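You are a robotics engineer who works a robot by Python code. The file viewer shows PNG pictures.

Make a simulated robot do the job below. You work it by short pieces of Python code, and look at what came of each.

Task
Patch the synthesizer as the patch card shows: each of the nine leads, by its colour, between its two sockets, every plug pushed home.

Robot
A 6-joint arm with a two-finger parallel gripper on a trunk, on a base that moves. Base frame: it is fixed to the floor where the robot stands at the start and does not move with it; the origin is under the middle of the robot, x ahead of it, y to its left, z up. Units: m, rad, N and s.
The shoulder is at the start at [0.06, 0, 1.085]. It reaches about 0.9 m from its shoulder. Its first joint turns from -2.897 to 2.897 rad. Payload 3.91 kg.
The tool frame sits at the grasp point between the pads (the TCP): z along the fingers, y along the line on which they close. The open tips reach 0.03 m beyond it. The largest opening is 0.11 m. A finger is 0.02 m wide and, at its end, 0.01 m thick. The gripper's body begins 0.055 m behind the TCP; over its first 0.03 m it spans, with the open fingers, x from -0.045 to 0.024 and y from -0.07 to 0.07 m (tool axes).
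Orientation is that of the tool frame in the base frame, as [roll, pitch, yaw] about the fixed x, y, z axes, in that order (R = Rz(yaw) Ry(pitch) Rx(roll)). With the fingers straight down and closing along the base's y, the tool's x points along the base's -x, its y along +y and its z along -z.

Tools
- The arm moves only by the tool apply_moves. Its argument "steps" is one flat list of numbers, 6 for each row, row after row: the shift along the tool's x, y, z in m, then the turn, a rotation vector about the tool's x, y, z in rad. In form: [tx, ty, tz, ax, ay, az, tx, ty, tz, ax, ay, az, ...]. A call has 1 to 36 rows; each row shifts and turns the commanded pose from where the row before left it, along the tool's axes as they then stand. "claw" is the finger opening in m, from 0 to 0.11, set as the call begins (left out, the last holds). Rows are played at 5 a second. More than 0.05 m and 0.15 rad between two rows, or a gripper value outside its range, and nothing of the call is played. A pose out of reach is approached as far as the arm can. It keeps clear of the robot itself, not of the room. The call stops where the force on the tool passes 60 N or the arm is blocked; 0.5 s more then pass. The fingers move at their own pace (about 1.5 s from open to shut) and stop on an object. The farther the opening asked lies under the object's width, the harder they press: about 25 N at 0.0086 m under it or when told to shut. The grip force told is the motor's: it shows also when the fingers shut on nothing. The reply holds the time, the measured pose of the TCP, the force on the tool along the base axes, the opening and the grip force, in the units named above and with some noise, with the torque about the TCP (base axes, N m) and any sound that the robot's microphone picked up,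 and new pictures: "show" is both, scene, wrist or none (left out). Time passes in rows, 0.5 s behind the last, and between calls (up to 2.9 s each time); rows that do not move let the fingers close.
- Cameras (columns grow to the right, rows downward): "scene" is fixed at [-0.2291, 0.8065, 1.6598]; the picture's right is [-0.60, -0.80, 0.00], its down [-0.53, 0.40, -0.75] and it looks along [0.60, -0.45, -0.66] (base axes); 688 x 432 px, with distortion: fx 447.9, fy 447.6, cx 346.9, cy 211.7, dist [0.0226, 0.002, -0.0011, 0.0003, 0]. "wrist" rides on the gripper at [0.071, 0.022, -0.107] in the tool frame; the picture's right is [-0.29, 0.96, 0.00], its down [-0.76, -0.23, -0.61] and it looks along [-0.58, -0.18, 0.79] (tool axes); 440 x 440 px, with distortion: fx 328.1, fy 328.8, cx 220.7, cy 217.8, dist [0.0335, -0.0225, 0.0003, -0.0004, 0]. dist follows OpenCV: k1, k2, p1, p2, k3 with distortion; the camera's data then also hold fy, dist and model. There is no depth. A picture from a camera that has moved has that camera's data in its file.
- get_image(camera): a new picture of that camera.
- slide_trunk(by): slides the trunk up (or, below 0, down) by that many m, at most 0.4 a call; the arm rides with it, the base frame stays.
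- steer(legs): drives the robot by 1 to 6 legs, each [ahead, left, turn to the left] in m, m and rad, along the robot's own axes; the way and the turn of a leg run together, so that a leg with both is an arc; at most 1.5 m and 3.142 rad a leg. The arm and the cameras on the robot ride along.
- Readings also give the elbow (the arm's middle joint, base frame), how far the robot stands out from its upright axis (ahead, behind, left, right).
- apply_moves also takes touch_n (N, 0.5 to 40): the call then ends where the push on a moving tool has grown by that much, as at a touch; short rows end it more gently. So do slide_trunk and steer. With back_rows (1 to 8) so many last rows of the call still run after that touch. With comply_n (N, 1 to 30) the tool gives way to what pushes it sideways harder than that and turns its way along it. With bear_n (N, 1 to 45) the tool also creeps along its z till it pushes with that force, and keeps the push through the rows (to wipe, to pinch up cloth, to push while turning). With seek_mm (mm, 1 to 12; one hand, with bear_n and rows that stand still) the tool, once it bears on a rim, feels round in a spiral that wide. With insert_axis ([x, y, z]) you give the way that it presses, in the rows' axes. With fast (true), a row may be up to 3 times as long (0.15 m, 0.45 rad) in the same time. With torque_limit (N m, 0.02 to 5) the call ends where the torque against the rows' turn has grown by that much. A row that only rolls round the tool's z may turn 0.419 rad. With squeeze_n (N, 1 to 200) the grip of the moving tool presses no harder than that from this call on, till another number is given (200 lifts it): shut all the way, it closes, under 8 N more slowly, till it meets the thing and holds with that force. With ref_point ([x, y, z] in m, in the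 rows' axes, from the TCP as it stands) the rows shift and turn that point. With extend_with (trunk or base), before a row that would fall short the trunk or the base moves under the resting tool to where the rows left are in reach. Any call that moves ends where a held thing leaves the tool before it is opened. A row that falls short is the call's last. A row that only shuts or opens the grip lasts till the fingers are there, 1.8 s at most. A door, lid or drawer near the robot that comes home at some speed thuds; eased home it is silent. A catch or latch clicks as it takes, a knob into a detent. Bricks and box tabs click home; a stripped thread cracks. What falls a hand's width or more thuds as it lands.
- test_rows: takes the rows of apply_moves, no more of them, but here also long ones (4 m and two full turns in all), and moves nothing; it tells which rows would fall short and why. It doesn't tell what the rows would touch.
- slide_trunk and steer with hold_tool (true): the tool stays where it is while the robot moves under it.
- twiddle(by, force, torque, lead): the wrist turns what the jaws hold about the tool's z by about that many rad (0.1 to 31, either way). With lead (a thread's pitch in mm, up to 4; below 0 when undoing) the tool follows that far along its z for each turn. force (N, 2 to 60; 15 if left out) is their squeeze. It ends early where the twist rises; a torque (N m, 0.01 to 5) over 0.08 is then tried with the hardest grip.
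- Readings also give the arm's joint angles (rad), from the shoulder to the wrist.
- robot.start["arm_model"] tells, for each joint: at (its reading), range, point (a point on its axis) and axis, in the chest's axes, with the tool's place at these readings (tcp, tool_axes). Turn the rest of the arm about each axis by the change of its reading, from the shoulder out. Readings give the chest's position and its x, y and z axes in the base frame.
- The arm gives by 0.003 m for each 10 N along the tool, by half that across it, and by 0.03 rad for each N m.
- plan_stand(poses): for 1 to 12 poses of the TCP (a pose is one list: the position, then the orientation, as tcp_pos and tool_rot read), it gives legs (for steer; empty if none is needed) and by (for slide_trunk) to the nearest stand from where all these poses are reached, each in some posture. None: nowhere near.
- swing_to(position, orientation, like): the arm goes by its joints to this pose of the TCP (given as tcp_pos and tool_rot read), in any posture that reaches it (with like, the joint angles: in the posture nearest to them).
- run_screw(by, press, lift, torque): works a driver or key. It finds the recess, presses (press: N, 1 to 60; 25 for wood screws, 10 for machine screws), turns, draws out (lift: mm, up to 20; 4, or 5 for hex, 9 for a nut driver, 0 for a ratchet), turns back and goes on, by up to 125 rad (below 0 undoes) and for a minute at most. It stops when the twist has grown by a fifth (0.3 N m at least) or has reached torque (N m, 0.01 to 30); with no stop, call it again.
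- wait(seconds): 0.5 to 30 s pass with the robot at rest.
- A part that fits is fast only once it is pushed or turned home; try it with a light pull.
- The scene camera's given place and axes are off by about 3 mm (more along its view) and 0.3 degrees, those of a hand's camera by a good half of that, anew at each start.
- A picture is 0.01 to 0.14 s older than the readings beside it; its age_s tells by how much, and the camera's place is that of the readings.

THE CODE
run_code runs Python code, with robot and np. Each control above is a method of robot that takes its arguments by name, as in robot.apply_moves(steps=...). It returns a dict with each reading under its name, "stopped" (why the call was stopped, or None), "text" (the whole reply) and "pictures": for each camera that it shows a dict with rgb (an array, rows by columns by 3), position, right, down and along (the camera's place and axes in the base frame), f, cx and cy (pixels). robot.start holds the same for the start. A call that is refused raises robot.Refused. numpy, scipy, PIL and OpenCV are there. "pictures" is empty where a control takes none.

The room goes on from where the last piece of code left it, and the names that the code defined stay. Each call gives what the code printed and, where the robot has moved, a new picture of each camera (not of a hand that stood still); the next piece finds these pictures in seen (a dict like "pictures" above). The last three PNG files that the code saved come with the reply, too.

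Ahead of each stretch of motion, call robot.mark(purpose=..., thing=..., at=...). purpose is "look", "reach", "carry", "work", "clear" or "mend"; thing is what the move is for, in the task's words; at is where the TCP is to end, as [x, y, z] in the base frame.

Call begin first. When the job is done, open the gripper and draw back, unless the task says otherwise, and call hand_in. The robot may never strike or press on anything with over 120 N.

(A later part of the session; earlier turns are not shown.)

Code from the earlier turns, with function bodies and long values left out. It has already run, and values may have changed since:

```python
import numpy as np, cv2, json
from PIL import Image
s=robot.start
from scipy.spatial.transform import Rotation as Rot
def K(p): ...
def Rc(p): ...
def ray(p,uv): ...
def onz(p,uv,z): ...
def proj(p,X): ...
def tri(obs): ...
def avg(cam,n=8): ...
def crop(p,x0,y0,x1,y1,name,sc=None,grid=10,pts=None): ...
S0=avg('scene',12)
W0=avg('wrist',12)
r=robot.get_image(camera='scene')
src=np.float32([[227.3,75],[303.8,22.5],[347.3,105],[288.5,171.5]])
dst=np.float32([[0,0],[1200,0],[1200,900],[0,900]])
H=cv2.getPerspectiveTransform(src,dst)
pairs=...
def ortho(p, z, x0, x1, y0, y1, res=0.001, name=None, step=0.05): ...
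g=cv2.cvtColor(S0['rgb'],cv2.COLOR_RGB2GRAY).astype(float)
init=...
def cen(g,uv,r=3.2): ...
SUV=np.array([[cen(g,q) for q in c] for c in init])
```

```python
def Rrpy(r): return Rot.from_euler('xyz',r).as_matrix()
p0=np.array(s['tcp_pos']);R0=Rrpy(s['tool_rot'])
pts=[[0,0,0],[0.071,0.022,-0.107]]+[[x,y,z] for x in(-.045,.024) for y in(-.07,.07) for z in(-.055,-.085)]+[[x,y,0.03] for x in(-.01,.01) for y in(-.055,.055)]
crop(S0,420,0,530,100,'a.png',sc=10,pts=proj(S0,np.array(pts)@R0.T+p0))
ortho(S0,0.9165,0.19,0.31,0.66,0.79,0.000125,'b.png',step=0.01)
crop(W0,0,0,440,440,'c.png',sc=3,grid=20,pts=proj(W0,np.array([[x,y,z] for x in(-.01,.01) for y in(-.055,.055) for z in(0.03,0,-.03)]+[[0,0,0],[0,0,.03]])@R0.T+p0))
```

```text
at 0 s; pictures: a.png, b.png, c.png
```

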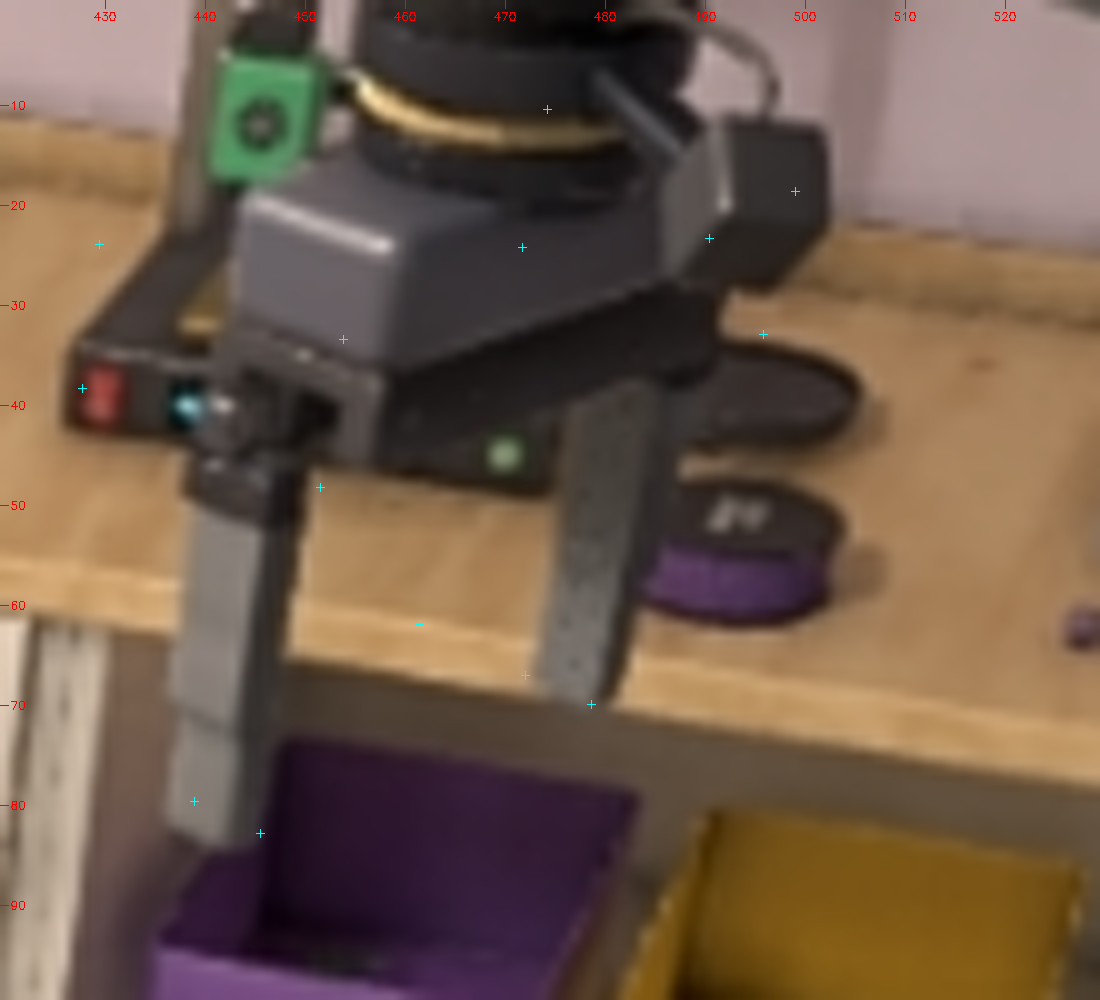

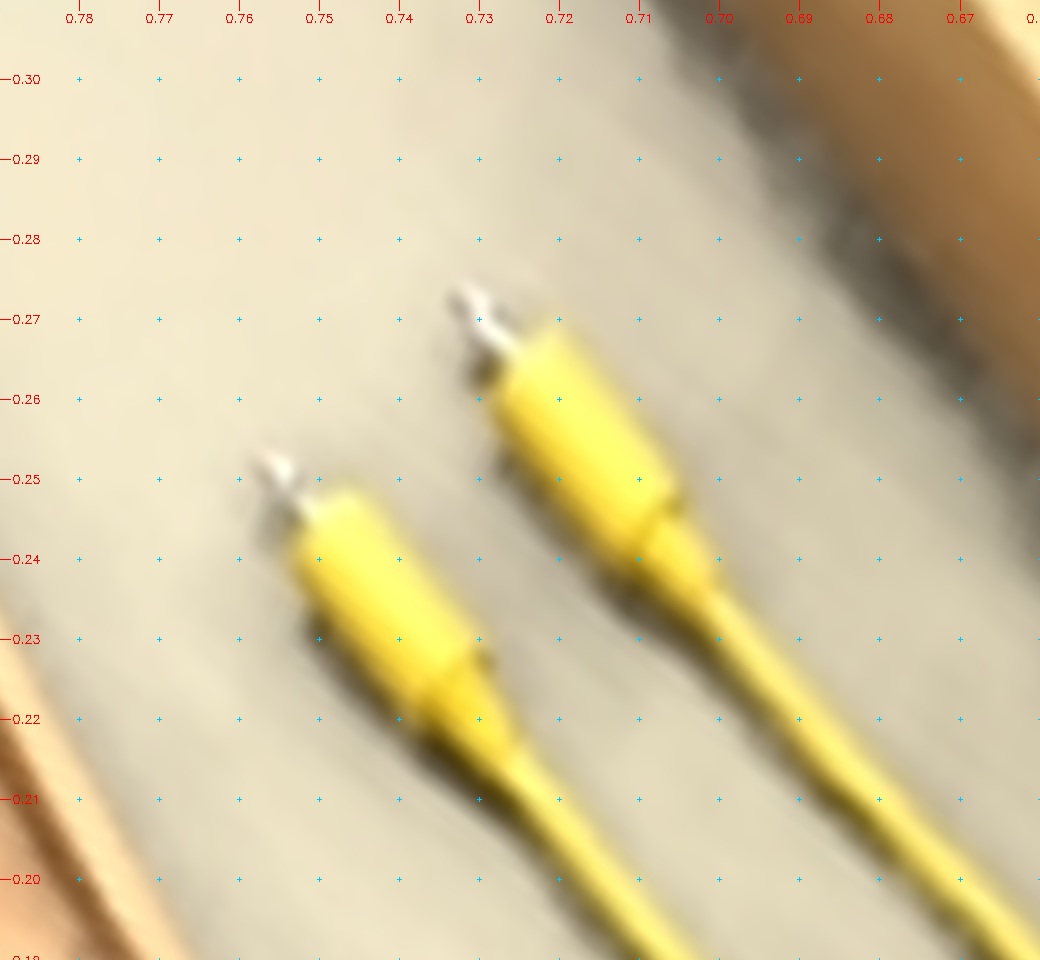

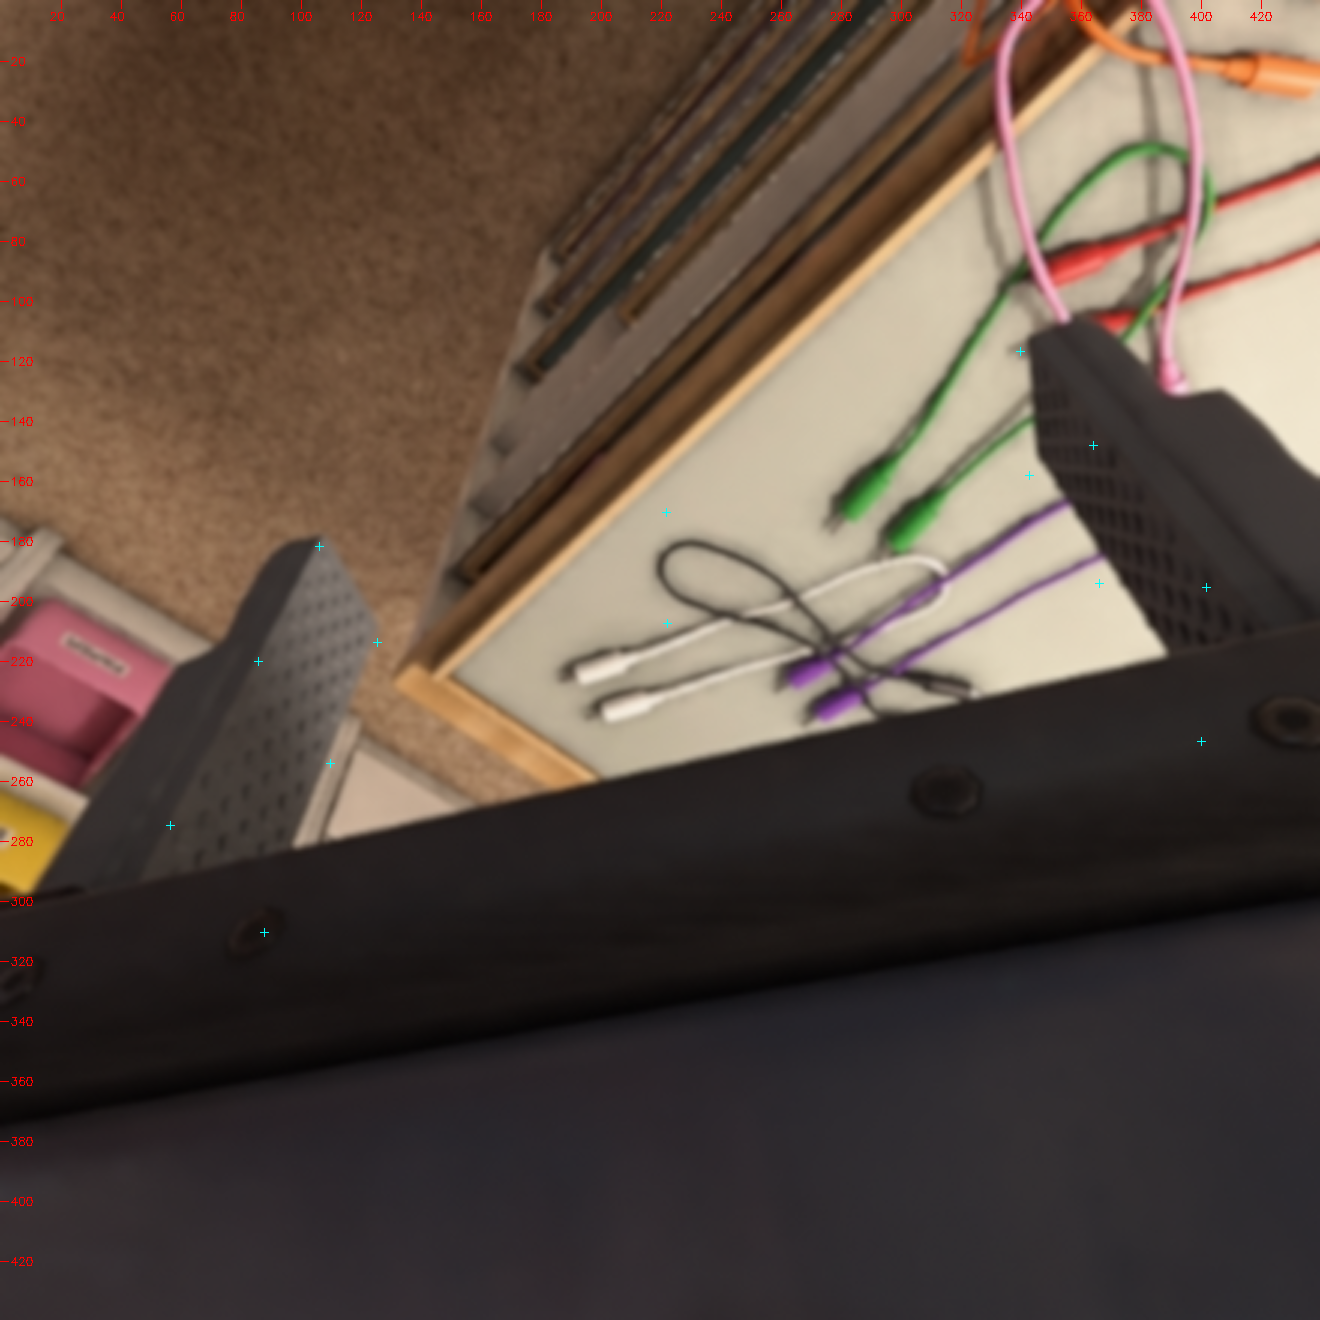

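```python
for i in range(4):
    r=robot.get_image(camera='wrist');p=r['pictures']['wrist'];print(p['position'],p['right'],p['along'],r['text'],r['taken'])
am=s['arm_model']; JI=[0,1,3,4,5,6]
AX=np.array(am['axis'])[JI];AX/=np.linalg.norm(AX,axis=1)[:,None];PT=np.array(am['point'])[JI];Q0=np.array(am['at'])[JI];QR=np.array(am['range'])[JI]
T0p=np.array(am['tcp']);T0R=Rot.from_matrix(np.array(am['tool_axes']).T).as_matrix()
def rv(v): return cv2.Rodrigues(np.array(v,float))[0]
def lg(R): return Rot.from_matrix(R).as_rotvec()
def fk(q,jac=False):
    R=np.eye(3);t=np.zeros(3);ax=[];pt=[]
    for i in range(6):
        ax.append(R@AX[i]);pt.append(R@PT[i]+t)
        Ri=rv(AX[i]*(q[i]-Q0[i])); t=t+R@(PT[i]-Ri@PT[i]); R=R@Ri
    p=R@T0p+t;Rt=R@T0R
    if jac:
        ax=np.array(ax);pt=np.array(pt)
        return p,Rt,np.r_[np.cross(ax,p-pt).T,ax.T],pt
    return p,Rt
def ik(p,R,q,it=40):
    q=np.array(q,float)
    for k in range(it):
        pp,RR,J,_=fk(q,True); e=np.r_[p-pp,0.3*lg(R@RR.T)]; J=J.copy();J[3:]*=.3
        if np.linalg.norm(e)<1e-4: break
        dq=J.T@np.linalg.solve(J@J.T+1e-4*np.eye(6),e); m=np.abs(dq).max()
        q=np.clip(q+dq*min(1,.4/m),QR[:,0],QR[:,1])
    return q,np.linalg.norm(e)
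def Rz(a): return rv([0,0,a])
def tochest(p,R,B):  # B=(x,y,heading,chest z)
    M=Rz(B[2]).T; return M@(np.array(p)-[B[0],B[1],B[3]]),M@R
def ikall(p,R,B):
    pc,Rc_=tochest(p,R,B); w=pc-0.205*Rc_[:,2]; a=-np.arctan2(w[1],w[0]-.06); out=[]
    for j5 in(-2,-.7,.7,2):
      for j6 in(1.2,-1.2):
        for j7 in(-2,0,2):
            q,e=ik(pc,Rc_,[a,.6,1.2,j5,j6,j7],30)
            if e<1e-3 and not any(np.abs(q-o).max()<.05 for o in out): out.append(q)
    return out
AL=np.radians(35); UP=np.array([0,0,1.])
aT=np.array([np.sin(AL),0,np.cos(AL)]); uT=np.array([np.cos(AL),0,-np.sin(AL)])
def hv(deg): return np.array([np.cos(np.radians(deg)),np.sin(np.radians(deg)),0])
def Rau(a,u,al=AL):
    z=np.cos(al)*a-np.sin(al)*u; x=np.sin(al)*a+np.cos(al)*u
    return np.c_[x,np.cross(z,x),z]
def Rpick(psi,al=AL): return Rau(hv(psi),UP,al)
def Rins(side,al=AL): return Rau(-UP,hv(side),al)   # side: azimuth on which the hand stands, seen from the socket
GT=np.array([-.01,0,.03])+.005*uT-.0018*aT; print('grip point',GT)
SK=onz(S0,SUV.reshape(-1,2),0.9525).reshape(8,3,3)
print(SK[[0,7]].round(4))
# table front: triangulate drawer handle ends
crop(S0,380,120,460,260,'a.png',sc=8)
crop(W0,120,0,340,240,'b.png',sc=5,grid=20)
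```

```text
[0.3253 0.0316 1.3517] [ 2.886e-01  9.575e-01 -3.000e-04] [ 0.5814 -0.1756 -0.7944] taken 
[0.3253 0.0316 1.3517] [ 2.886e-01  9.575e-01 -3.000e-04] [ 0.5814 -0.1756 -0.7944] taken 
[0.3253 0.0316 1.3517] [ 2.886e-01  9.575e-01 -3.000e-04] [ 0.5814 -0.1756 -0.7944] taken 
[0.3253 0.0316 1.3517] [ 2.886e-01  9.575e-01 -3.000e-04] [ 0.5814 -0.1756 -0.7944] taken 
grip point [-0.00693668  0.          0.02565764]
[[[0.3233 0.6598 0.9525]
  [0.2928 0.6372 0.9525]
  [0.2624 0.6143 0.9525]]

 [[0.4821 0.4464 0.9525]
  [0.4519 0.4236 0.9525]
  [0.4214 0.4008 0.9525]]]
at 0 s; pictures: a.png, b.png
```

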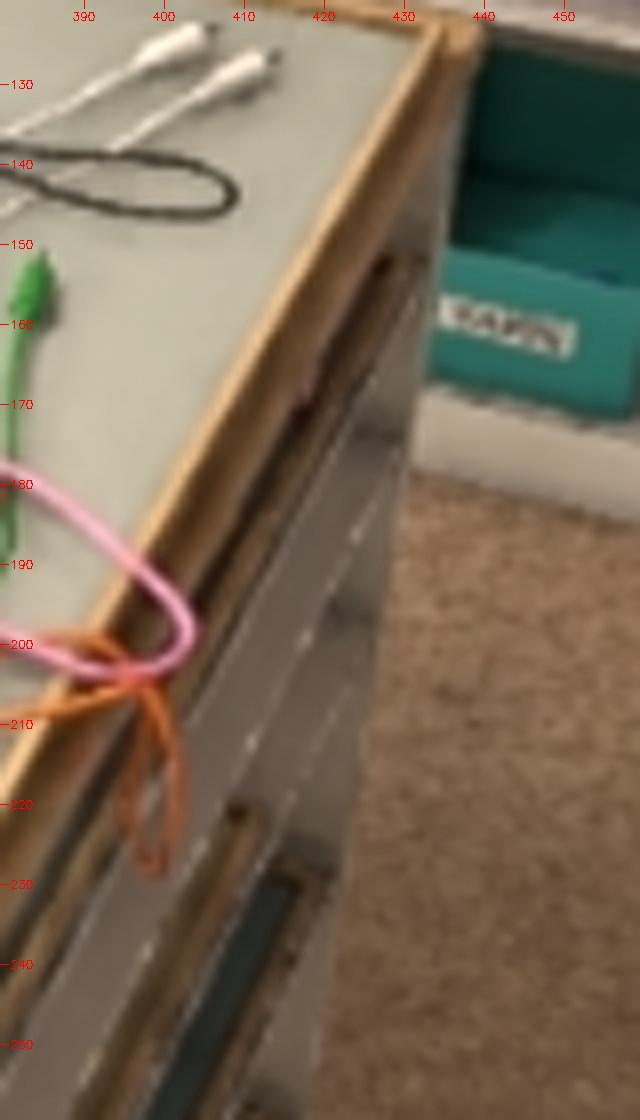

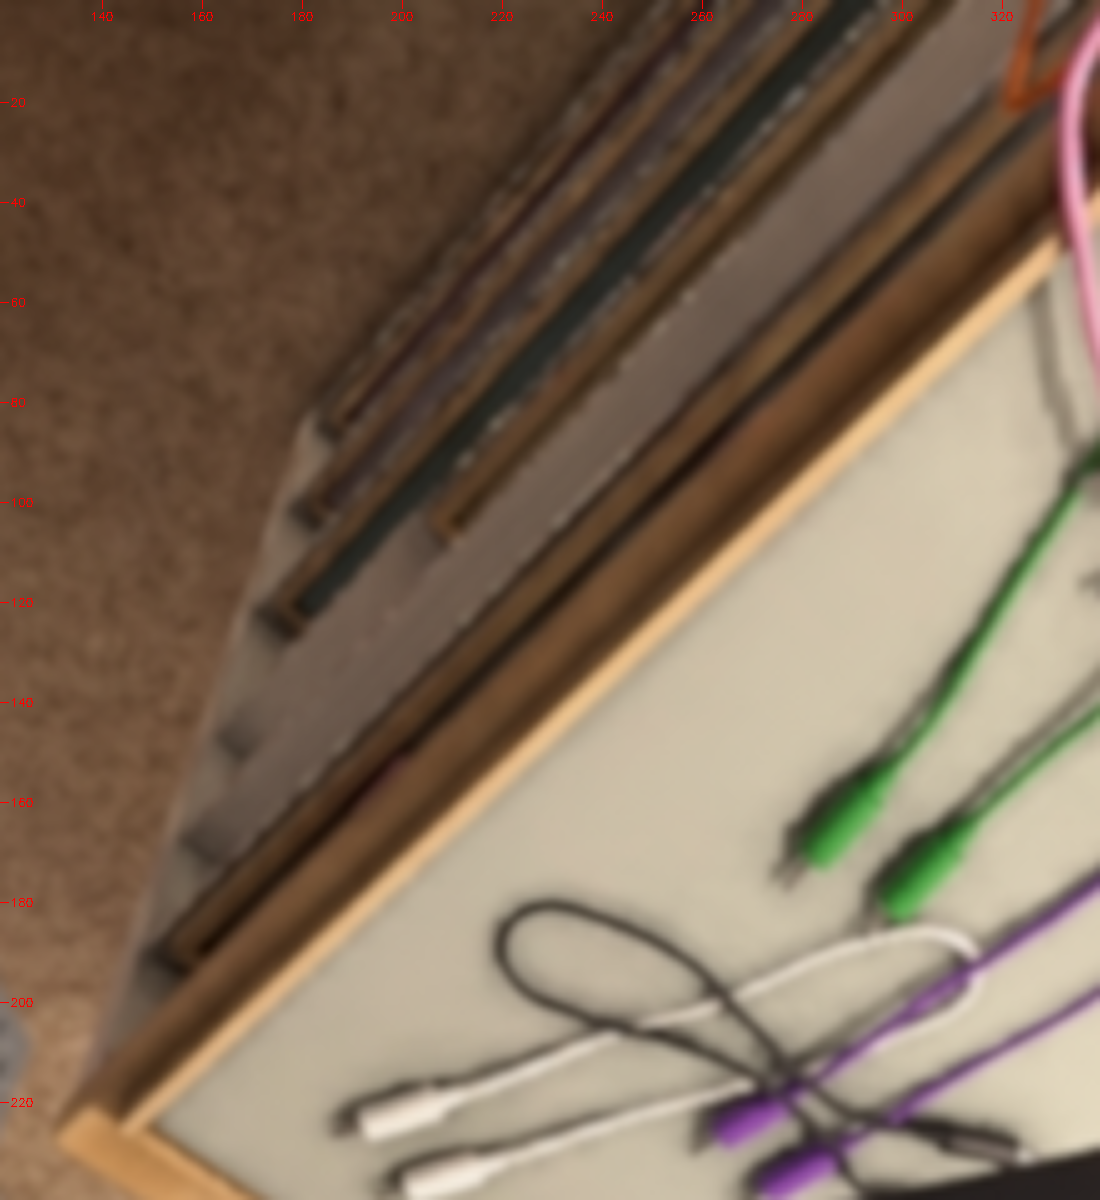

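```python
NV=hv(29.4);TV=hv(-60.6)
for k,(a,b) in {'topcorner':((438.5,123.5),(132,227)),'tray1':((431,152),(153,189)),'tray2':((411.5,220.5),(207.5,105)),'tray3':((419.5,229),(174,123)),'orangeloop':((398.5,228),(323,20)),'pinkloop':((403,199),(336,10))}.items():
    X,e=tri([(S0,a),(W0,b)]);print(k,X.round(3),e,'n',(X@NV).round(3),'t',(X@TV).round(3))
# plug body front and rear ends in the scene picture
PL={'pink1':((340.2,172.6),(347.3,176.2)),'pink2':((347.8,167.3),(354.8,171.3)),'green1':((384.5,153),(383,159)),'green2':((374,151.3),(372,157.3)),
'orange1':((357.5,204.5),(367,202.8)),'orange2':((360,212),(369.5,210.5)),'red1':((379.5,180.5),(372.5,184.3)),'red2':((371,176),(364,179.5)),
'black1':((343.5,133.5),(351.5,133.3)),'black2':((344.5,139),(352.5,138.5)),'purple1':((368.3,130.3),(364.3,134)),'purple2':((376.8,133),(373,137)),
'white1':((405,123.5),(399,126.3)),'white2':((412.3,126.7),(406.3,129.7)),'blue1':((305,186.5),(311.5,190.5)),'blue2':((297.5,192.5),(304,197)),
'yellow1':((220.2,356.3),(233,359.5)),'yellow2':((211.6,372.3),(224.6,375.7))}
PK={}
for k,(a,b) in PL.items():
    A=onz(S0,a,.916);Bb=onz(S0,b,.916);d=A-Bb;PK[k]=((A+Bb)/2,np.degrees(np.arctan2(d[1],d[0])))
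    print(k,PK[k][0].round(3),round(PK[k][1]),round(np.linalg.norm(d),3),'n,t',(A@NV).round(3),(A@TV).round(3))
def mg(q): return np.minimum(q-QR[:,0],QR[:,1]-q).min()
B=(*(NV*.08+TV*-.15)[:2],np.radians(29.4),1.12);print(B)
for k in('pink1','black1','purple1','blue1','white1','green1','yellow1','orange1','red1'):
    c,psi=PK[k];R=Rpick(psi);print(k,[q.round(2) for q in ikall(c-R@GT,R,B)])
for side in(36.7,81.7,126.7,216.7,-53.3):
  for (c,r) in((7,1),(4,0),(0,0)):
    R=Rins(side);print(side,c,r,[q.round(2) for q in ikall(SK[c,r]+UP*.018-R@GT,R,B)])
```

```text
topcorner [ 0.633 -0.226  0.897] [array([0.1, 0.1]), array([0.2, 0.2])] n 0.44 t 0.507
tray1 [ 0.621 -0.197  0.802] [array([0.2, 0.1]), array([0.3, 0.3])] n 0.445 t 0.477
tray2 [ 0.556 -0.07   0.603] [array([-0.1, -0. ]), array([-0.1, -0.1])] n 0.451 t 0.334
tray3 [ 0.629 -0.202  0.432] [array([-0.4, -0.1]), array([-0.4, -0.4])] n 0.449 t 0.485
orangeloop [0.419 0.148 0.802] [array([-3.5, -1.8]), array([-4.8, -6.2])] n 0.438 t 0.077
pinkloop [0.403 0.145 0.91 ] [array([0., 0.]), array([0., 0.])] n 0.422 t 0.072
pink1 [0.576 0.209 0.916] 13 0.026 n,t 0.617 0.105
pink2 [0.583 0.177 0.916] 9 0.027 n,t 0.608 0.136
green1 [0.578 0.061 0.916] -49 0.032 n,t 0.537 0.246
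green2 [0.604 0.081 0.916] -50 0.032 n,t 0.568 0.242
orange1 [0.447 0.246 0.916] 68 0.025 n,t 0.52 -0.003
orange2 [0.42  0.26  0.916] 66 0.025 n,t 0.503 -0.027
red1 [0.494 0.161 0.916] -87 0.026 n,t 0.504 0.114
red2 [0.524 0.166 0.916] -88 0.025 n,t 0.532 0.124
black1 [0.741 0.071 0.916] 56 0.025 n,t 0.692 0.297
black2 [0.715 0.087 0.916] 60 0.025 n,t 0.676 0.269
purple1 [0.712 0.019 0.916] -68 0.026 n,t 0.628 0.346
purple2 [0.682 0.008 0.916] -66 0.027 n,t 0.597 0.341
white1 [ 0.677 -0.1    0.916] -87 0.027 n,t 0.534 0.432
white2 [ 0.647 -0.105  0.916] -86 0.028 n,t 0.506 0.422
blue1 [0.583 0.322 0.916] 10 0.025 n,t 0.678 0.01
blue2 [0.573 0.353 0.916] 8 0.026 n,t 0.684 -0.021
yellow1 [0.255 0.717 0.916] 38 0.026 n,t 0.587 -0.501
yellow2 [0.235 0.742 0.916] 38 0.025 n,t 0.582 -0.533
(np.float64(-0.003938458152655977), np.float64(0.16995437195723967), np.float64(0.5131268000863328), 1.12)
pink1 [array([ 0.6 ,  0.87,  1.91, -0.44, -0.62, -2.95]), array([0.6 , 0.87, 1.91, 2.7 , 0.62, 0.19])]
black1 [array([ 0.96,  1.4 ,  0.57, -2.11, -1.23, -1.82]), array([0.96, 1.4 , 0.57, 1.03, 1.23, 1.32])]
purple1 [array([ 0.53,  1.24,  0.93, -1.2 ,  0.95, -1.22]), array([ 0.53,  1.24,  0.93,  1.94, -0.95,  1.92])]
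blue1 []
white1 [array([ 0.7 ,  1.33,  0.72, -1.09,  1.12, -1.27]), array([ 0.7 ,  1.33,  0.72,  2.06, -1.12,  1.87])]
green1 [array([ 0.51,  0.92,  1.72, -1.88,  0.7 , -0.59]), array([ 0.51,  0.92,  1.72,  1.26, -0.7 ,  2.55])]
yellow1 [array([-0.91,  0.93,  1.71, -1.98,  0.66, -0.57]), array([-0.91,  0.93,  1.71,  1.16, -0.66,  2.57])]
orange1 [array([0.87, 0.87, 1.9 , 1.34, 1.  , 0.45]), array([ 0.87,  0.87,  1.9 , -1.8 , -1.  , -2.69])]
red1 [array([ 0.19,  0.99,  1.53, -1.  ,  1.22, -0.64]), array([ 0.19,  0.99,  1.53,  2.14, -1.22,  2.5 ])]
36.7 7 1 []
36.7 4 0 []
36.7 0 0 [array([-0.44,  1.3 ,  0.47,  0.19,  1.96, -2.81])]
81.7 7 1 [array([-0.19,  0.97,  1.14, -0.39,  1.53,  2.54]), array([-0.19,  0.97,  1.14,  2.75, -1.53, -0.6 ])]
81.7 4 0 [array([-0.38,  1.11,  0.85, -0.3 ,  1.72,  2.64]), array([-0.38,  1.11,  0.85,  2.84, -1.72, -0.5 ])]
81.7 0 0 [array([-0.6 ,  1.3 ,  0.47, -0.19,  1.96,  2.81])]
126.7 7 1 [array([-0.29,  0.78,  1.52, -0.7 ,  1.08,  2.15]), array([-0.29,  0.78,  1.52,  2.44, -1.08, -0.99])]
126.7 4 0 [array([-0.5 ,  0.91,  1.25, -0.59,  1.28,  2.2 ]), array([-0.5 ,  0.91,  1.25,  2.55, -1.28, -0.94])]
126.7 0 0 [array([-0.73,  1.08,  0.9 , -0.49,  1.54,  2.29]), array([-0.73,  1.08,  0.9 ,  2.65, -1.54, -0.85])]
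216.7 7 1 [array([ 0.06,  0.53,  2.  , -1.59, -0.11,  1.44]), array([ 0.06,  0.53,  2.  ,  1.54,  0.11, -1.7 ])]
216.7 4 0 [array([-0.28,  0.59,  1.88, -0.97,  0.1 ,  1.09]), array([-0.28,  0.59,  1.89,  2.16, -0.1 , -2.04])]
216.7 0 0 [array([-0.65,  0.68,  1.71, -0.98,  0.35,  1.38]), array([-0.65,  0.68,  1.71,  2.17, -0.35, -1.76])]
-53.3 7 1 [array([ 0.28,  0.84,  1.39,  0.59,  1.24, -2.27]), array([ 0.28,  0.84,  1.39, -2.55, -1.24,  0.87])]
-53.3 4 0 [array([ 0.04,  0.85,  1.37,  0.67,  1.14, -2.1 ]), array([ 0.04,  0.85,  1.37, -2.47, -1.14,  1.04])]
-53.3 0 0 [array([-0.26,  0.85,  1.38,  0.76,  0.98, -1.89]), array([-0.26,  0.85,  1.38, -2.39, -0.98,  1.25])]
at 0 s; pictures: none, as the robot has not moved
```

```python
def ikpos(p,R,B):
    # analytic-ish seed, elbow up, j6>0 branch
    pc,Rc_=tochest(p,R,B); w=pc-0.205*Rc_[:,2]; a=-np.arctan2(w[1],w[0]-.06)
    r=np.hypot(w[0]-.06,w[1]);D=np.hypot(r,w[2]);L1,L2=.3653,.3374
    if D>L1+L2-1e-3: return None
    el=np.arccos((D*D-L1*L1-L2*L2)/(2*L1*L2)); up=np.arctan2(r,w[2])-np.arccos((D*D+L1*L1-L2*L2)/(2*L1*D))
    q=np.array([a,up+.0825,el-np.pi/2+1.39923,0,0,0])
    _,Rw,J,_=fk(q,True); f=J[3:,3]; y=J[3:,4]; F=np.c_[f,y,np.cross(f,y)]; z=F.T@Rc_[:,2]
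    q[4]=np.arccos(np.clip(z[0],-1,1)); q[3]=np.arctan2(z[1],-z[2])
    _,Rw=fk(q); M=Rw.T@Rc_; q[5]=np.arctan2(M[1,0],M[0,0])
    return q
q=ikpos(p0,R0,(0,0,0,1.0858));print(q)
PATCH={'red':((0,0),(1,0)),'orange':((0,1),(3,0)),'yellow':((0,2),(2,1)),'green':((1,2),(4,0)),'white':((2,2),(4,1)),'blue':((3,2),(6,0)),'purple':((4,2),(6,1)),'pink':((6,2),(7,1)),'black':((5,0),(7,0))}
for n in(0.09,):
  for t in(-.05,-.1,-.15,-.2,-.25):
    B=(*(NV*n+TV*t)[:2],np.radians(29.4),1.085);print('--- n,t',n,t)
    for k in('pink1','black2','purple2','blue2','white1','green2','yellow1','orange1','red1'):
        c,psi=PK[k];R=Rpick(psi);q=ikpos(c-R@GT,R,B);print('  ',k,None if q is None else q.round(2))
    for (c,r) in((7,0),(4,0),(0,0),(0,2)):
        R=Rins(126.7);q=ikpos(SK[c,r]+UP*.06-R@GT,R,B);print('  ins',c,r,None if q is None else q.round(2))
```

```text
[-0.03050616  0.08567327  1.39901589 -0.00199949  1.65725801  0.03092656]
--- n,t 0.09 -0.05
   pink1 [0.34 0.71 2.1  3.07 0.63 0.03]
   black2 [0.87 1.07 1.18 1.15 1.08 1.06]
   purple2 [ 0.39  0.98  1.37 -1.28  0.96 -0.98]
   blue2 [-0.13  0.77  1.92 -2.34  0.59 -0.4 ]
   white1 [ 0.57  1.1   1.11 -1.11  1.15 -1.07]
   green2 [ 0.24  0.81  1.78 -1.56  0.84 -0.69]
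   yellow1 [-1.05  0.95  1.44 -1.55  0.7  -0.98]
   orange1 [0.67 0.69 2.16 1.58 0.93 0.35]
   red1 [-0.03  0.88  1.61 -0.84  1.34 -0.58]
  ins 7 0 [-0.47  0.78  1.22 -0.58  1.41  2.09]
  ins 4 0 [-0.66  0.91  0.99 -0.52  1.58  2.18]
  ins 0 0 [-0.85  1.22  0.38 -0.48  1.94  2.21]
  ins 0 2 [-0.94  1.01  0.79 -0.42  1.79  2.38]
--- n,t 0.09 -0.1
   pink1 [0.49 0.72 2.04 2.85 0.59 0.13]
   black2 [0.92 1.15 0.99 1.09 1.17 1.14]
   purple2 [ 0.48  1.02  1.28 -1.29  0.91 -1.06]
   blue2 [ 0.02  0.76  1.92 -2.55  0.55 -0.3 ]
   white1 [ 0.64  1.16  0.97 -1.1   1.13 -1.18]
   green2 [ 0.36  0.83  1.73 -1.63  0.78 -0.73]
   yellow1 [-0.99  0.88  1.61 -1.71  0.67 -0.83]
   orange1 [0.8  0.72 2.06 1.41 0.97 0.44]
   red1 [ 0.08  0.88  1.61 -0.92  1.29 -0.63]
  ins 7 0 [-0.38  0.73  1.3  -0.61  1.33  2.04]
  ins 4 0 [-0.58  0.83  1.13 -0.54  1.49  2.16]
  ins 0 0 [-0.8   1.07  0.68 -0.48  1.78  2.24]
  ins 0 2 [-0.89  0.89  1.01 -0.43  1.67  2.38]
--- n,t 0.09 -0.15
   pink1 [0.62 0.75 1.96 2.62 0.56 0.26]
   black2 [0.97 1.26 0.75 1.03 1.26 1.24]
   purple2 [ 0.56  1.07  1.17 -1.28  0.87 -1.16]
   blue2 [ 0.16  0.77  1.91 -2.76  0.51 -0.2 ]
   white1 [ 0.71  1.24  0.79 -1.08  1.13 -1.3 ]
   green2 [ 0.47  0.86  1.66 -1.68  0.71 -0.79]
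   yellow1 [-0.93  0.83  1.75 -1.89  0.65 -0.67]
   orange1 [0.9  0.76 1.94 1.27 1.03 0.53]
   red1 [ 0.19  0.89  1.58 -0.99  1.25 -0.68]
  ins 7 0 [-0.29  0.7   1.37 -0.64  1.26  1.99]
  ins 4 0 [-0.5   0.77  1.24 -0.57  1.41  2.12]
  ins 0 0 [-0.74  0.96  0.89 -0.49  1.66  2.23]
  ins 0 2 [-0.83  0.8   1.19 -0.45  1.58  2.37]
--- n,t 0.09 -0.2
   pink1 [0.73 0.79 1.85 2.39 0.54 0.41]
   black2 [1.01 1.41 0.44 0.98 1.39 1.36]
   purple2 [ 0.64  1.13  1.03 -1.24  0.84 -1.28]
   blue2 [ 0.29  0.78  1.87 -2.98  0.48 -0.09]
   white1 [ 0.77  1.35  0.56 -1.04  1.14 -1.45]
   green2 [ 0.57  0.9   1.57 -1.7   0.65 -0.86]
   yellow1 [-0.84  0.78  1.88 -2.08  0.64 -0.52]
   orange1 [0.98 0.81 1.8  1.16 1.09 0.61]
   red1 [ 0.3   0.91  1.54 -1.05  1.2  -0.74]
  ins 7 0 [-0.19  0.67  1.42 -0.67  1.19  1.93]
  ins 4 0 [-0.42  0.72  1.34 -0.6   1.34  2.08]
  ins 0 0 [-0.68  0.87  1.06 -0.51  1.57  2.22]
  ins 0 2 [-0.76  0.71  1.34 -0.48  1.49  2.34]
--- n,t 0.09 -0.25
   pink1 [0.82 0.83 1.73 2.17 0.52 0.58]
   black2 None
   purple2 [ 0.7   1.21  0.86 -1.18  0.82 -1.42]
   blue2 [0.42 0.8  1.81 3.07 0.44 0.04]
   white1 [ 0.82  1.53  0.18 -0.97  1.21 -1.66]
   green2 [ 0.66  0.95  1.46 -1.69  0.58 -0.96]
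   yellow1 [-0.74  0.74  2.   -2.29  0.65 -0.37]
   orange1 [1.04 0.86 1.65 1.08 1.17 0.68]
   red1 [ 0.4   0.94  1.47 -1.1   1.16 -0.81]
  ins 7 0 [-0.08  0.65  1.44 -0.69  1.12  1.86]
  ins 4 0 [-0.32  0.67  1.41 -0.63  1.26  2.03]
  ins 0 0 [-0.61  0.79  1.2  -0.54  1.48  2.19]
  ins 0 2 [-0.68  0.64  1.47 -0.52  1.41  2.31]
at 0 s; pictures: none, as the robot has not moved
```

```python
robot.mark(purpose='reach',thing='pink lead',at=[0.397,0.19,1.246])
r=robot.steer(legs=[[0,0.18,0]]);print(r['text'])
S1=avg('scene',6);W1=avg('wrist',6);print(W1['position'])
crop(W1,0,0,440,300,'a.png',sc=3,grid=20)
```

```text
time_s: 1.7
tcp_pos: [0.3976, 0.1841, 1.2453]
tool_rot: [-3.138, 0.0, 3.139]
contact_force: [-0.1, -0.6, 0.5]
moment: [0.03, -0.01, 0.01]
width: 0.1101
finger_force: 0.0
joint angles: [-0.031, 0.082, 0.0, 1.401, -0.002, 1.66, 0.031]
elbow: [0.0609, 0.1746, 1.4506]
trunk travel left (down, up): [-0.525, 0.065]
robot x, y, heading: [-0.0016, 0.1773, -0.01]
stands out: [0.442, 0.296, 0.296, 0.296]
chest position: [0.0006, 0.1739, 1.0852]
chest axes: [[1.0, -0.0016, -0.0002], [0.0016, 1.0, -0.0006], [0.0002, 0.0006, 1.0]]
[0.3261 0.2066 1.3518]
at 2 s; pictures: scene, wrist, a.png
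```

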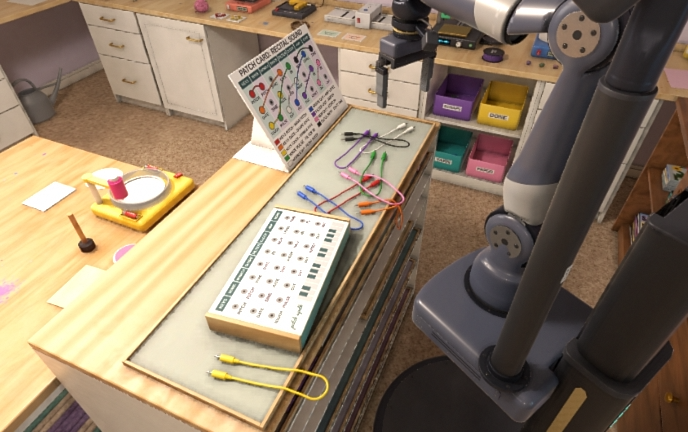

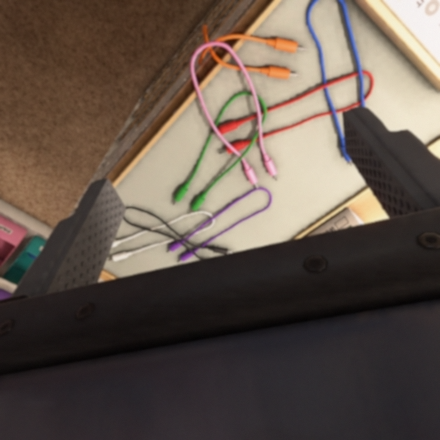

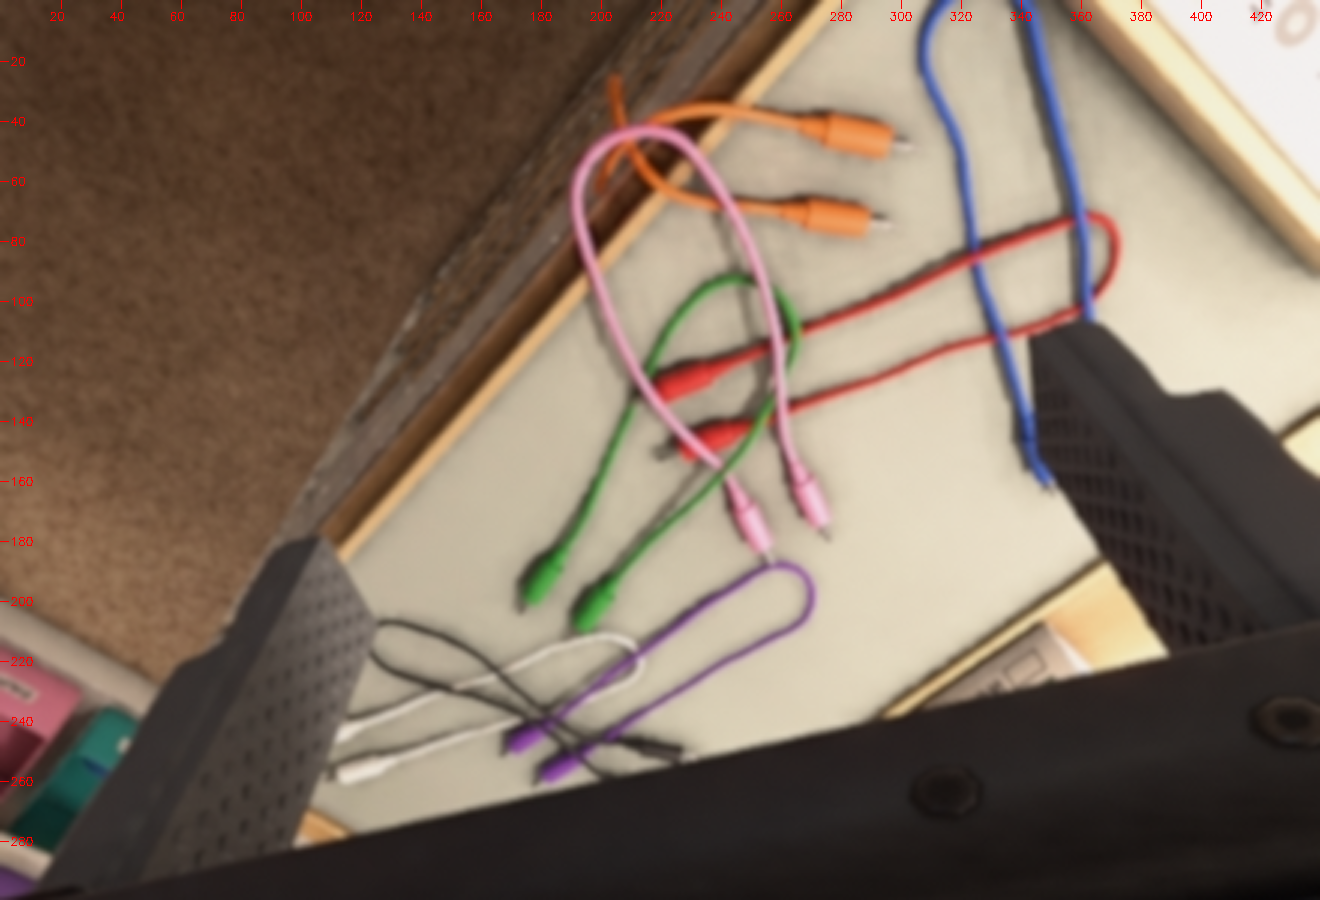

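```python
from scipy.interpolate import PchipInterpolator, CubicSpline
from scipy.ndimage import gaussian_filter1d
LOG=[]
def note_pose(r,p): LOG.append((np.array(r['tcp_pos']),Rrpy(r['tool_rot']),np.array(p['position']),Rc(p)))
note_pose(s,W0);note_pose(r,W1)
def mount():
    Rm=Rot.from_matrix([R.T@C for p,R,c,C in LOG]).mean().as_matrix()
    tm=np.mean([(C@Rm.T).T@(c-p) for p,R,c,C in LOG],0); return tm,Rm
def hand(pic):
    tm,Rm=MT; R=Rc(pic)@Rm.T; return np.array(pic['position'])-R@tm,R
MT=mount();print(MT)
ST={}
def upd(r,log=True):
    global MT
    pic=robot.get_image(camera='wrist')['pictures']['wrist']
    if log: note_pose(r,pic); MT=mount()
    ST['p'],ST['R']=hand(pic); c=r['chest position'];ax=r['chest axes'][0]
    ST['B']=(c[0],c[1],np.arctan2(ax[1],ax[0]),c[2]); ST['q']=np.array(r['joint angles'])[JI]; ST['r']=r
upd(r,False)
def gp(): return ST['p']+ST['R']@GT
def ss(x): x=np.clip(x,0,1); return x*x*(3-2*x)
def curve(pts,n=400,rnd=0.03):
    pts=np.array(pts,float); d=np.r_[0,np.cumsum(np.linalg.norm(np.diff(pts,axis=0),axis=1)+1e-6)]
    sN=np.linspace(0,d[-1],n); P=np.array([np.interp(sN,d,pts[:,i]) for i in range(3)]).T
    sg=min(rnd/(d[-1]/n),n/8)
    if sg>.5 and len(pts)>2:
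        m=int(4*sg)+1; m=min(m,n-1)
        E=np.r_[2*P[0]-P[m:0:-1],P,2*P[-1]-P[-2:-m-2:-1]]; P=gaussian_filter1d(E,sg,axis=0)[m:m+n]
    return P,d/d[-1]
def plan(pts,Rkeys,rnd=0.02,v=0.04,w=0.135,mode='joint',ref=None,ease=True):
    """pts: way of the grip point after the present one; Rkeys: [(from,to,R)] in waypoint indices (0 = now, floats allowed)"""
    ref=GT if ref is None else ref
    B=ST['B'];P,dk=curve([ST['p']+ST['R']@ref]+list(pts),rnd=rnd);n=len(P);sv=np.linspace(0,1,n)
    Rs=np.repeat(ST['R'][None],n,0);Ra=ST['R']
    for key in Rkeys:
        a,b,Rb=key[:3];md=key[3] if len(key)>3 else mode
        sa,sb=np.interp([a,b],np.arange(len(dk)),dk);ia,ib=int(round(sa*(n-1))),int(round(sb*(n-1)))
        if md=='joint':
            qa=ikpos(P[ia]-Ra@ref,Ra,B);qb=ikpos(P[ib]-Rb@ref,Rb,B)
            Ea=lg(Ra@(Rz(B[2])@fk(qa)[1]).T);Eb=lg(Rb@(Rz(B[2])@fk(qb)[1]).T)
        for i in range(ia,n):
            if i>=ib: Rs[i]=Rb;continue
            x=(i-ia)/(ib-ia); x=.5*x+.5*ss(x)
            Rs[i]=rv(Ea+(Eb-Ea)*x)@Rz(B[2])@fk(qa+(qb-qa)*x)[1] if md=='joint' else rv(lg(Rb@Ra.T)*x)@Ra
        Ra=Rb
    T=P-Rs@ref
    dl=np.linalg.norm(np.diff(T,axis=0),axis=1)/v; dr=Rot.from_matrix(np.einsum('nij,nkj->nik',Rs[1:],Rs[:-1])).magnitude()/w
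    c=np.r_[0,np.cumsum((dl**3+dr**3)**(1/3)+1e-9)]
    N=int(np.ceil(c[-1]+(1.2 if ease and c[-1]>1.5 else 0)));N=max(N,1)
    wt=np.ones(N)
    if ease and N>=3: wt[0]=.5;wt[-1]=.35
    cs=np.cumsum(wt)/wt.sum()*c[-1];out=[]
    for x in cs:
        f=min(np.interp(x,c,np.arange(n)),n-1-1e-9);i=int(f);f-=i
        out.append((T[i]*(1-f)+T[i+1]*f,rv(lg(Rs[i+1]@Rs[i].T)*f)@Rs[i]))
    return out
def rows(path,p=None,R=None):
    p=ST['p'] if p is None else p;R=ST['R'] if R is None else R;o=[]
    for pp,RR in path:
        o+=list(R.T@(pp-p))+list(lg(R.T@RR));p,R=pp,RR
    return [float(x) for x in o]
HP={'tip':[[x,y,.03] for x in(-.01,.01) for y in(-.025,.025)],'body':[[x,y,z] for x in(-.045,.024) for y in(-.07,.07) for z in(-.055,-.085)],'cam':[[x,y,z] for x in(.055,.095) for y in(0,.045) for z in(-.09,-.135)],'wrist':[[x,y,z] for x in(-.05,.05) for y in(-.05,.05) for z in(-.12,-.25)]}
def check(path,every=2,test=True):
    for i,(p,R) in enumerate(path):
        if i%every and i<len(path)-1: continue
        q=ikpos(p,R,ST['B']); lo={k:round(float((np.array(v)@R.T+p)[:,2].min()),3) for k,v in HP.items()}
        print(i,(p+R@GT).round(3),'pin',(R@aT).round(2),None if q is None else q.round(2),list(lo.values()))
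    if test: print(robot.test_rows(steps=rows(path[:36]))['text'])
def go(path,claw=None,**kw):
    st=rows(path)
    for i in range(0,len(st),216):
        a=dict(steps=st[i:i+216],**kw)
        if claw is not None: a['claw']=claw
        r=robot.apply_moves(**a)
        if r['stopped']: break
    upd(r); e=ST['p']-path[-1][0]
    print('t',r['time_s'],'stopped',r['stopped'],'err mm',(e*1e3).round(1),'rot',lg(ST['R']@path[-1][1].T).round(3),'F',r['contact_force'],'w',r['width'],r['finger_force'],'q',ST['q'],'chest',ST['B'][3],[l for l in r['text'].split('\n') if 'sound' in l.lower() or 'short' in l.lower() or 'hear' in l.lower()])
    return r
crop(W1,225,135,295,205,'a.png',sc=14,grid=5)
crop(S0,330,158,365,188,'b.png',sc=28,grid=2)
```

```text
(array([ 0.07233575,  0.02166032, -0.10660712]), array([[-0.28936466, -0.76080038, -0.58090522],
       [ 0.95721791, -0.230875  , -0.17444369],
       [-0.00139967, -0.60653072,  0.79505882]]))
at 2 s; pictures: a.png, b.png
```

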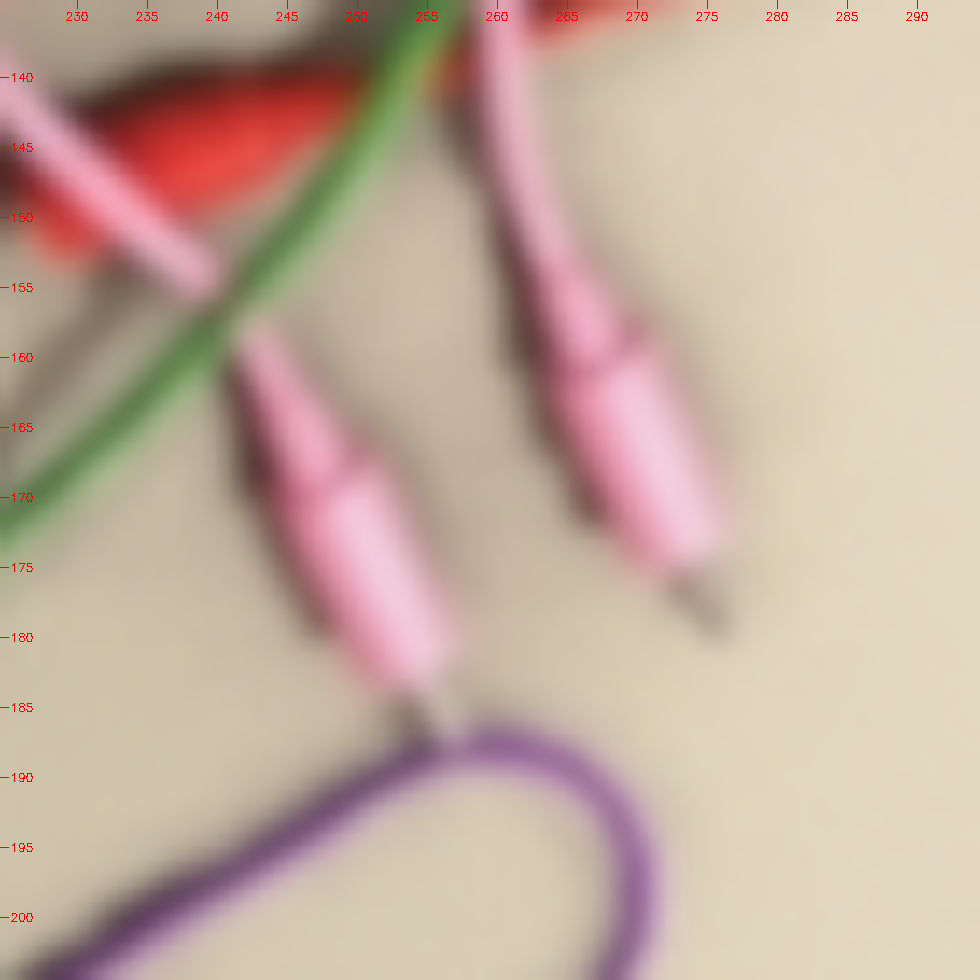

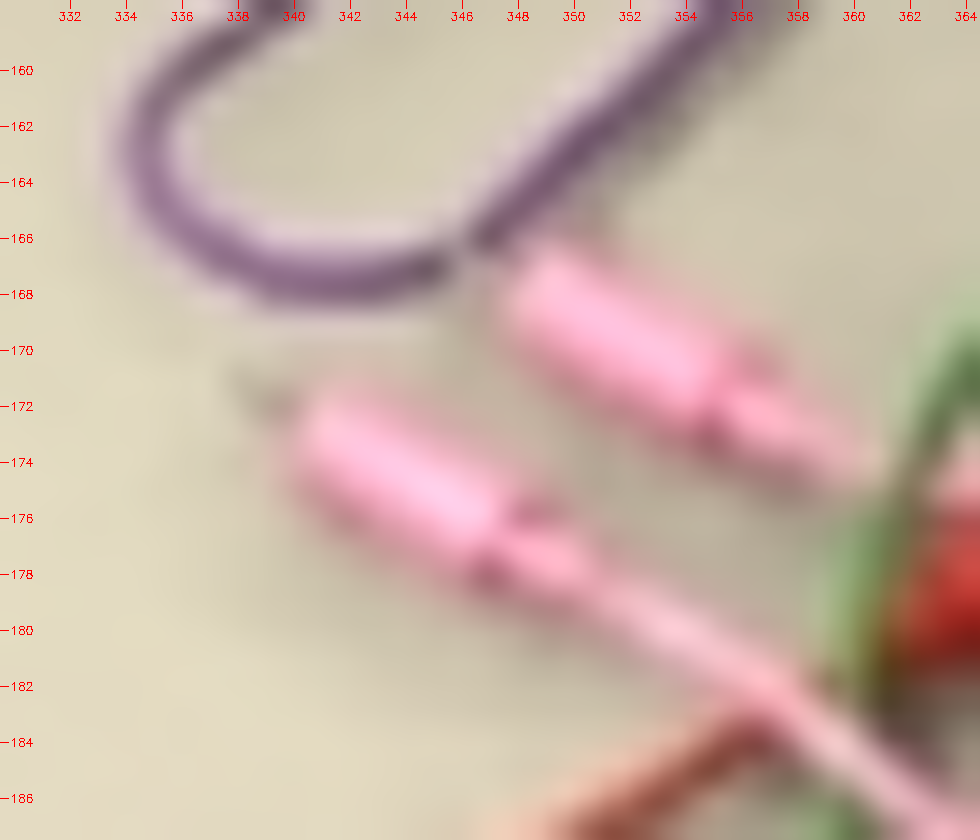

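```python
crop(W1,180,20,320,200,'a.png',sc=7,grid=10)
crop(W1,105,185,245,275,'b.png',sc=9,grid=10)
crop(W0,205,165,340,250,'c.png',sc=9,grid=10)
for k,(a,b) in {'p1front':((340.2,172.8),(273,174.5)),'p1rear':((347.7,176.7),(267.3,160.3)),'p2front':((348.2,167.3),(254,183.3)),'p2rear':((355.3,171.5),(248,168.8))}.items():
    X,e=tri([(S0,a),(W1,b)]);print(k,X.round(4),e,onz(W1,b,.915).round(4))
```

```text
p1front [0.5918 0.2087 0.9118] [array([0.3, 0.2]), array([0.4, 0.4])] [0.5889 0.2083 0.915 ]
p1rear [0.5633 0.205  0.9142] [array([-0., -0.]), array([-0.1, -0.1])] [0.563  0.2051 0.915 ]
p2front [0.5965 0.1773 0.9146] [array([0.2, 0.1]), array([0.2, 0.3])] [0.5956 0.1771 0.915 ]
p2rear [0.5681 0.1745 0.9155] [array([0., 0.]), array([0., 0.])] [0.5683 0.1744 0.915 ]
at 2 s; pictures: a.png, b.png, c.png
```

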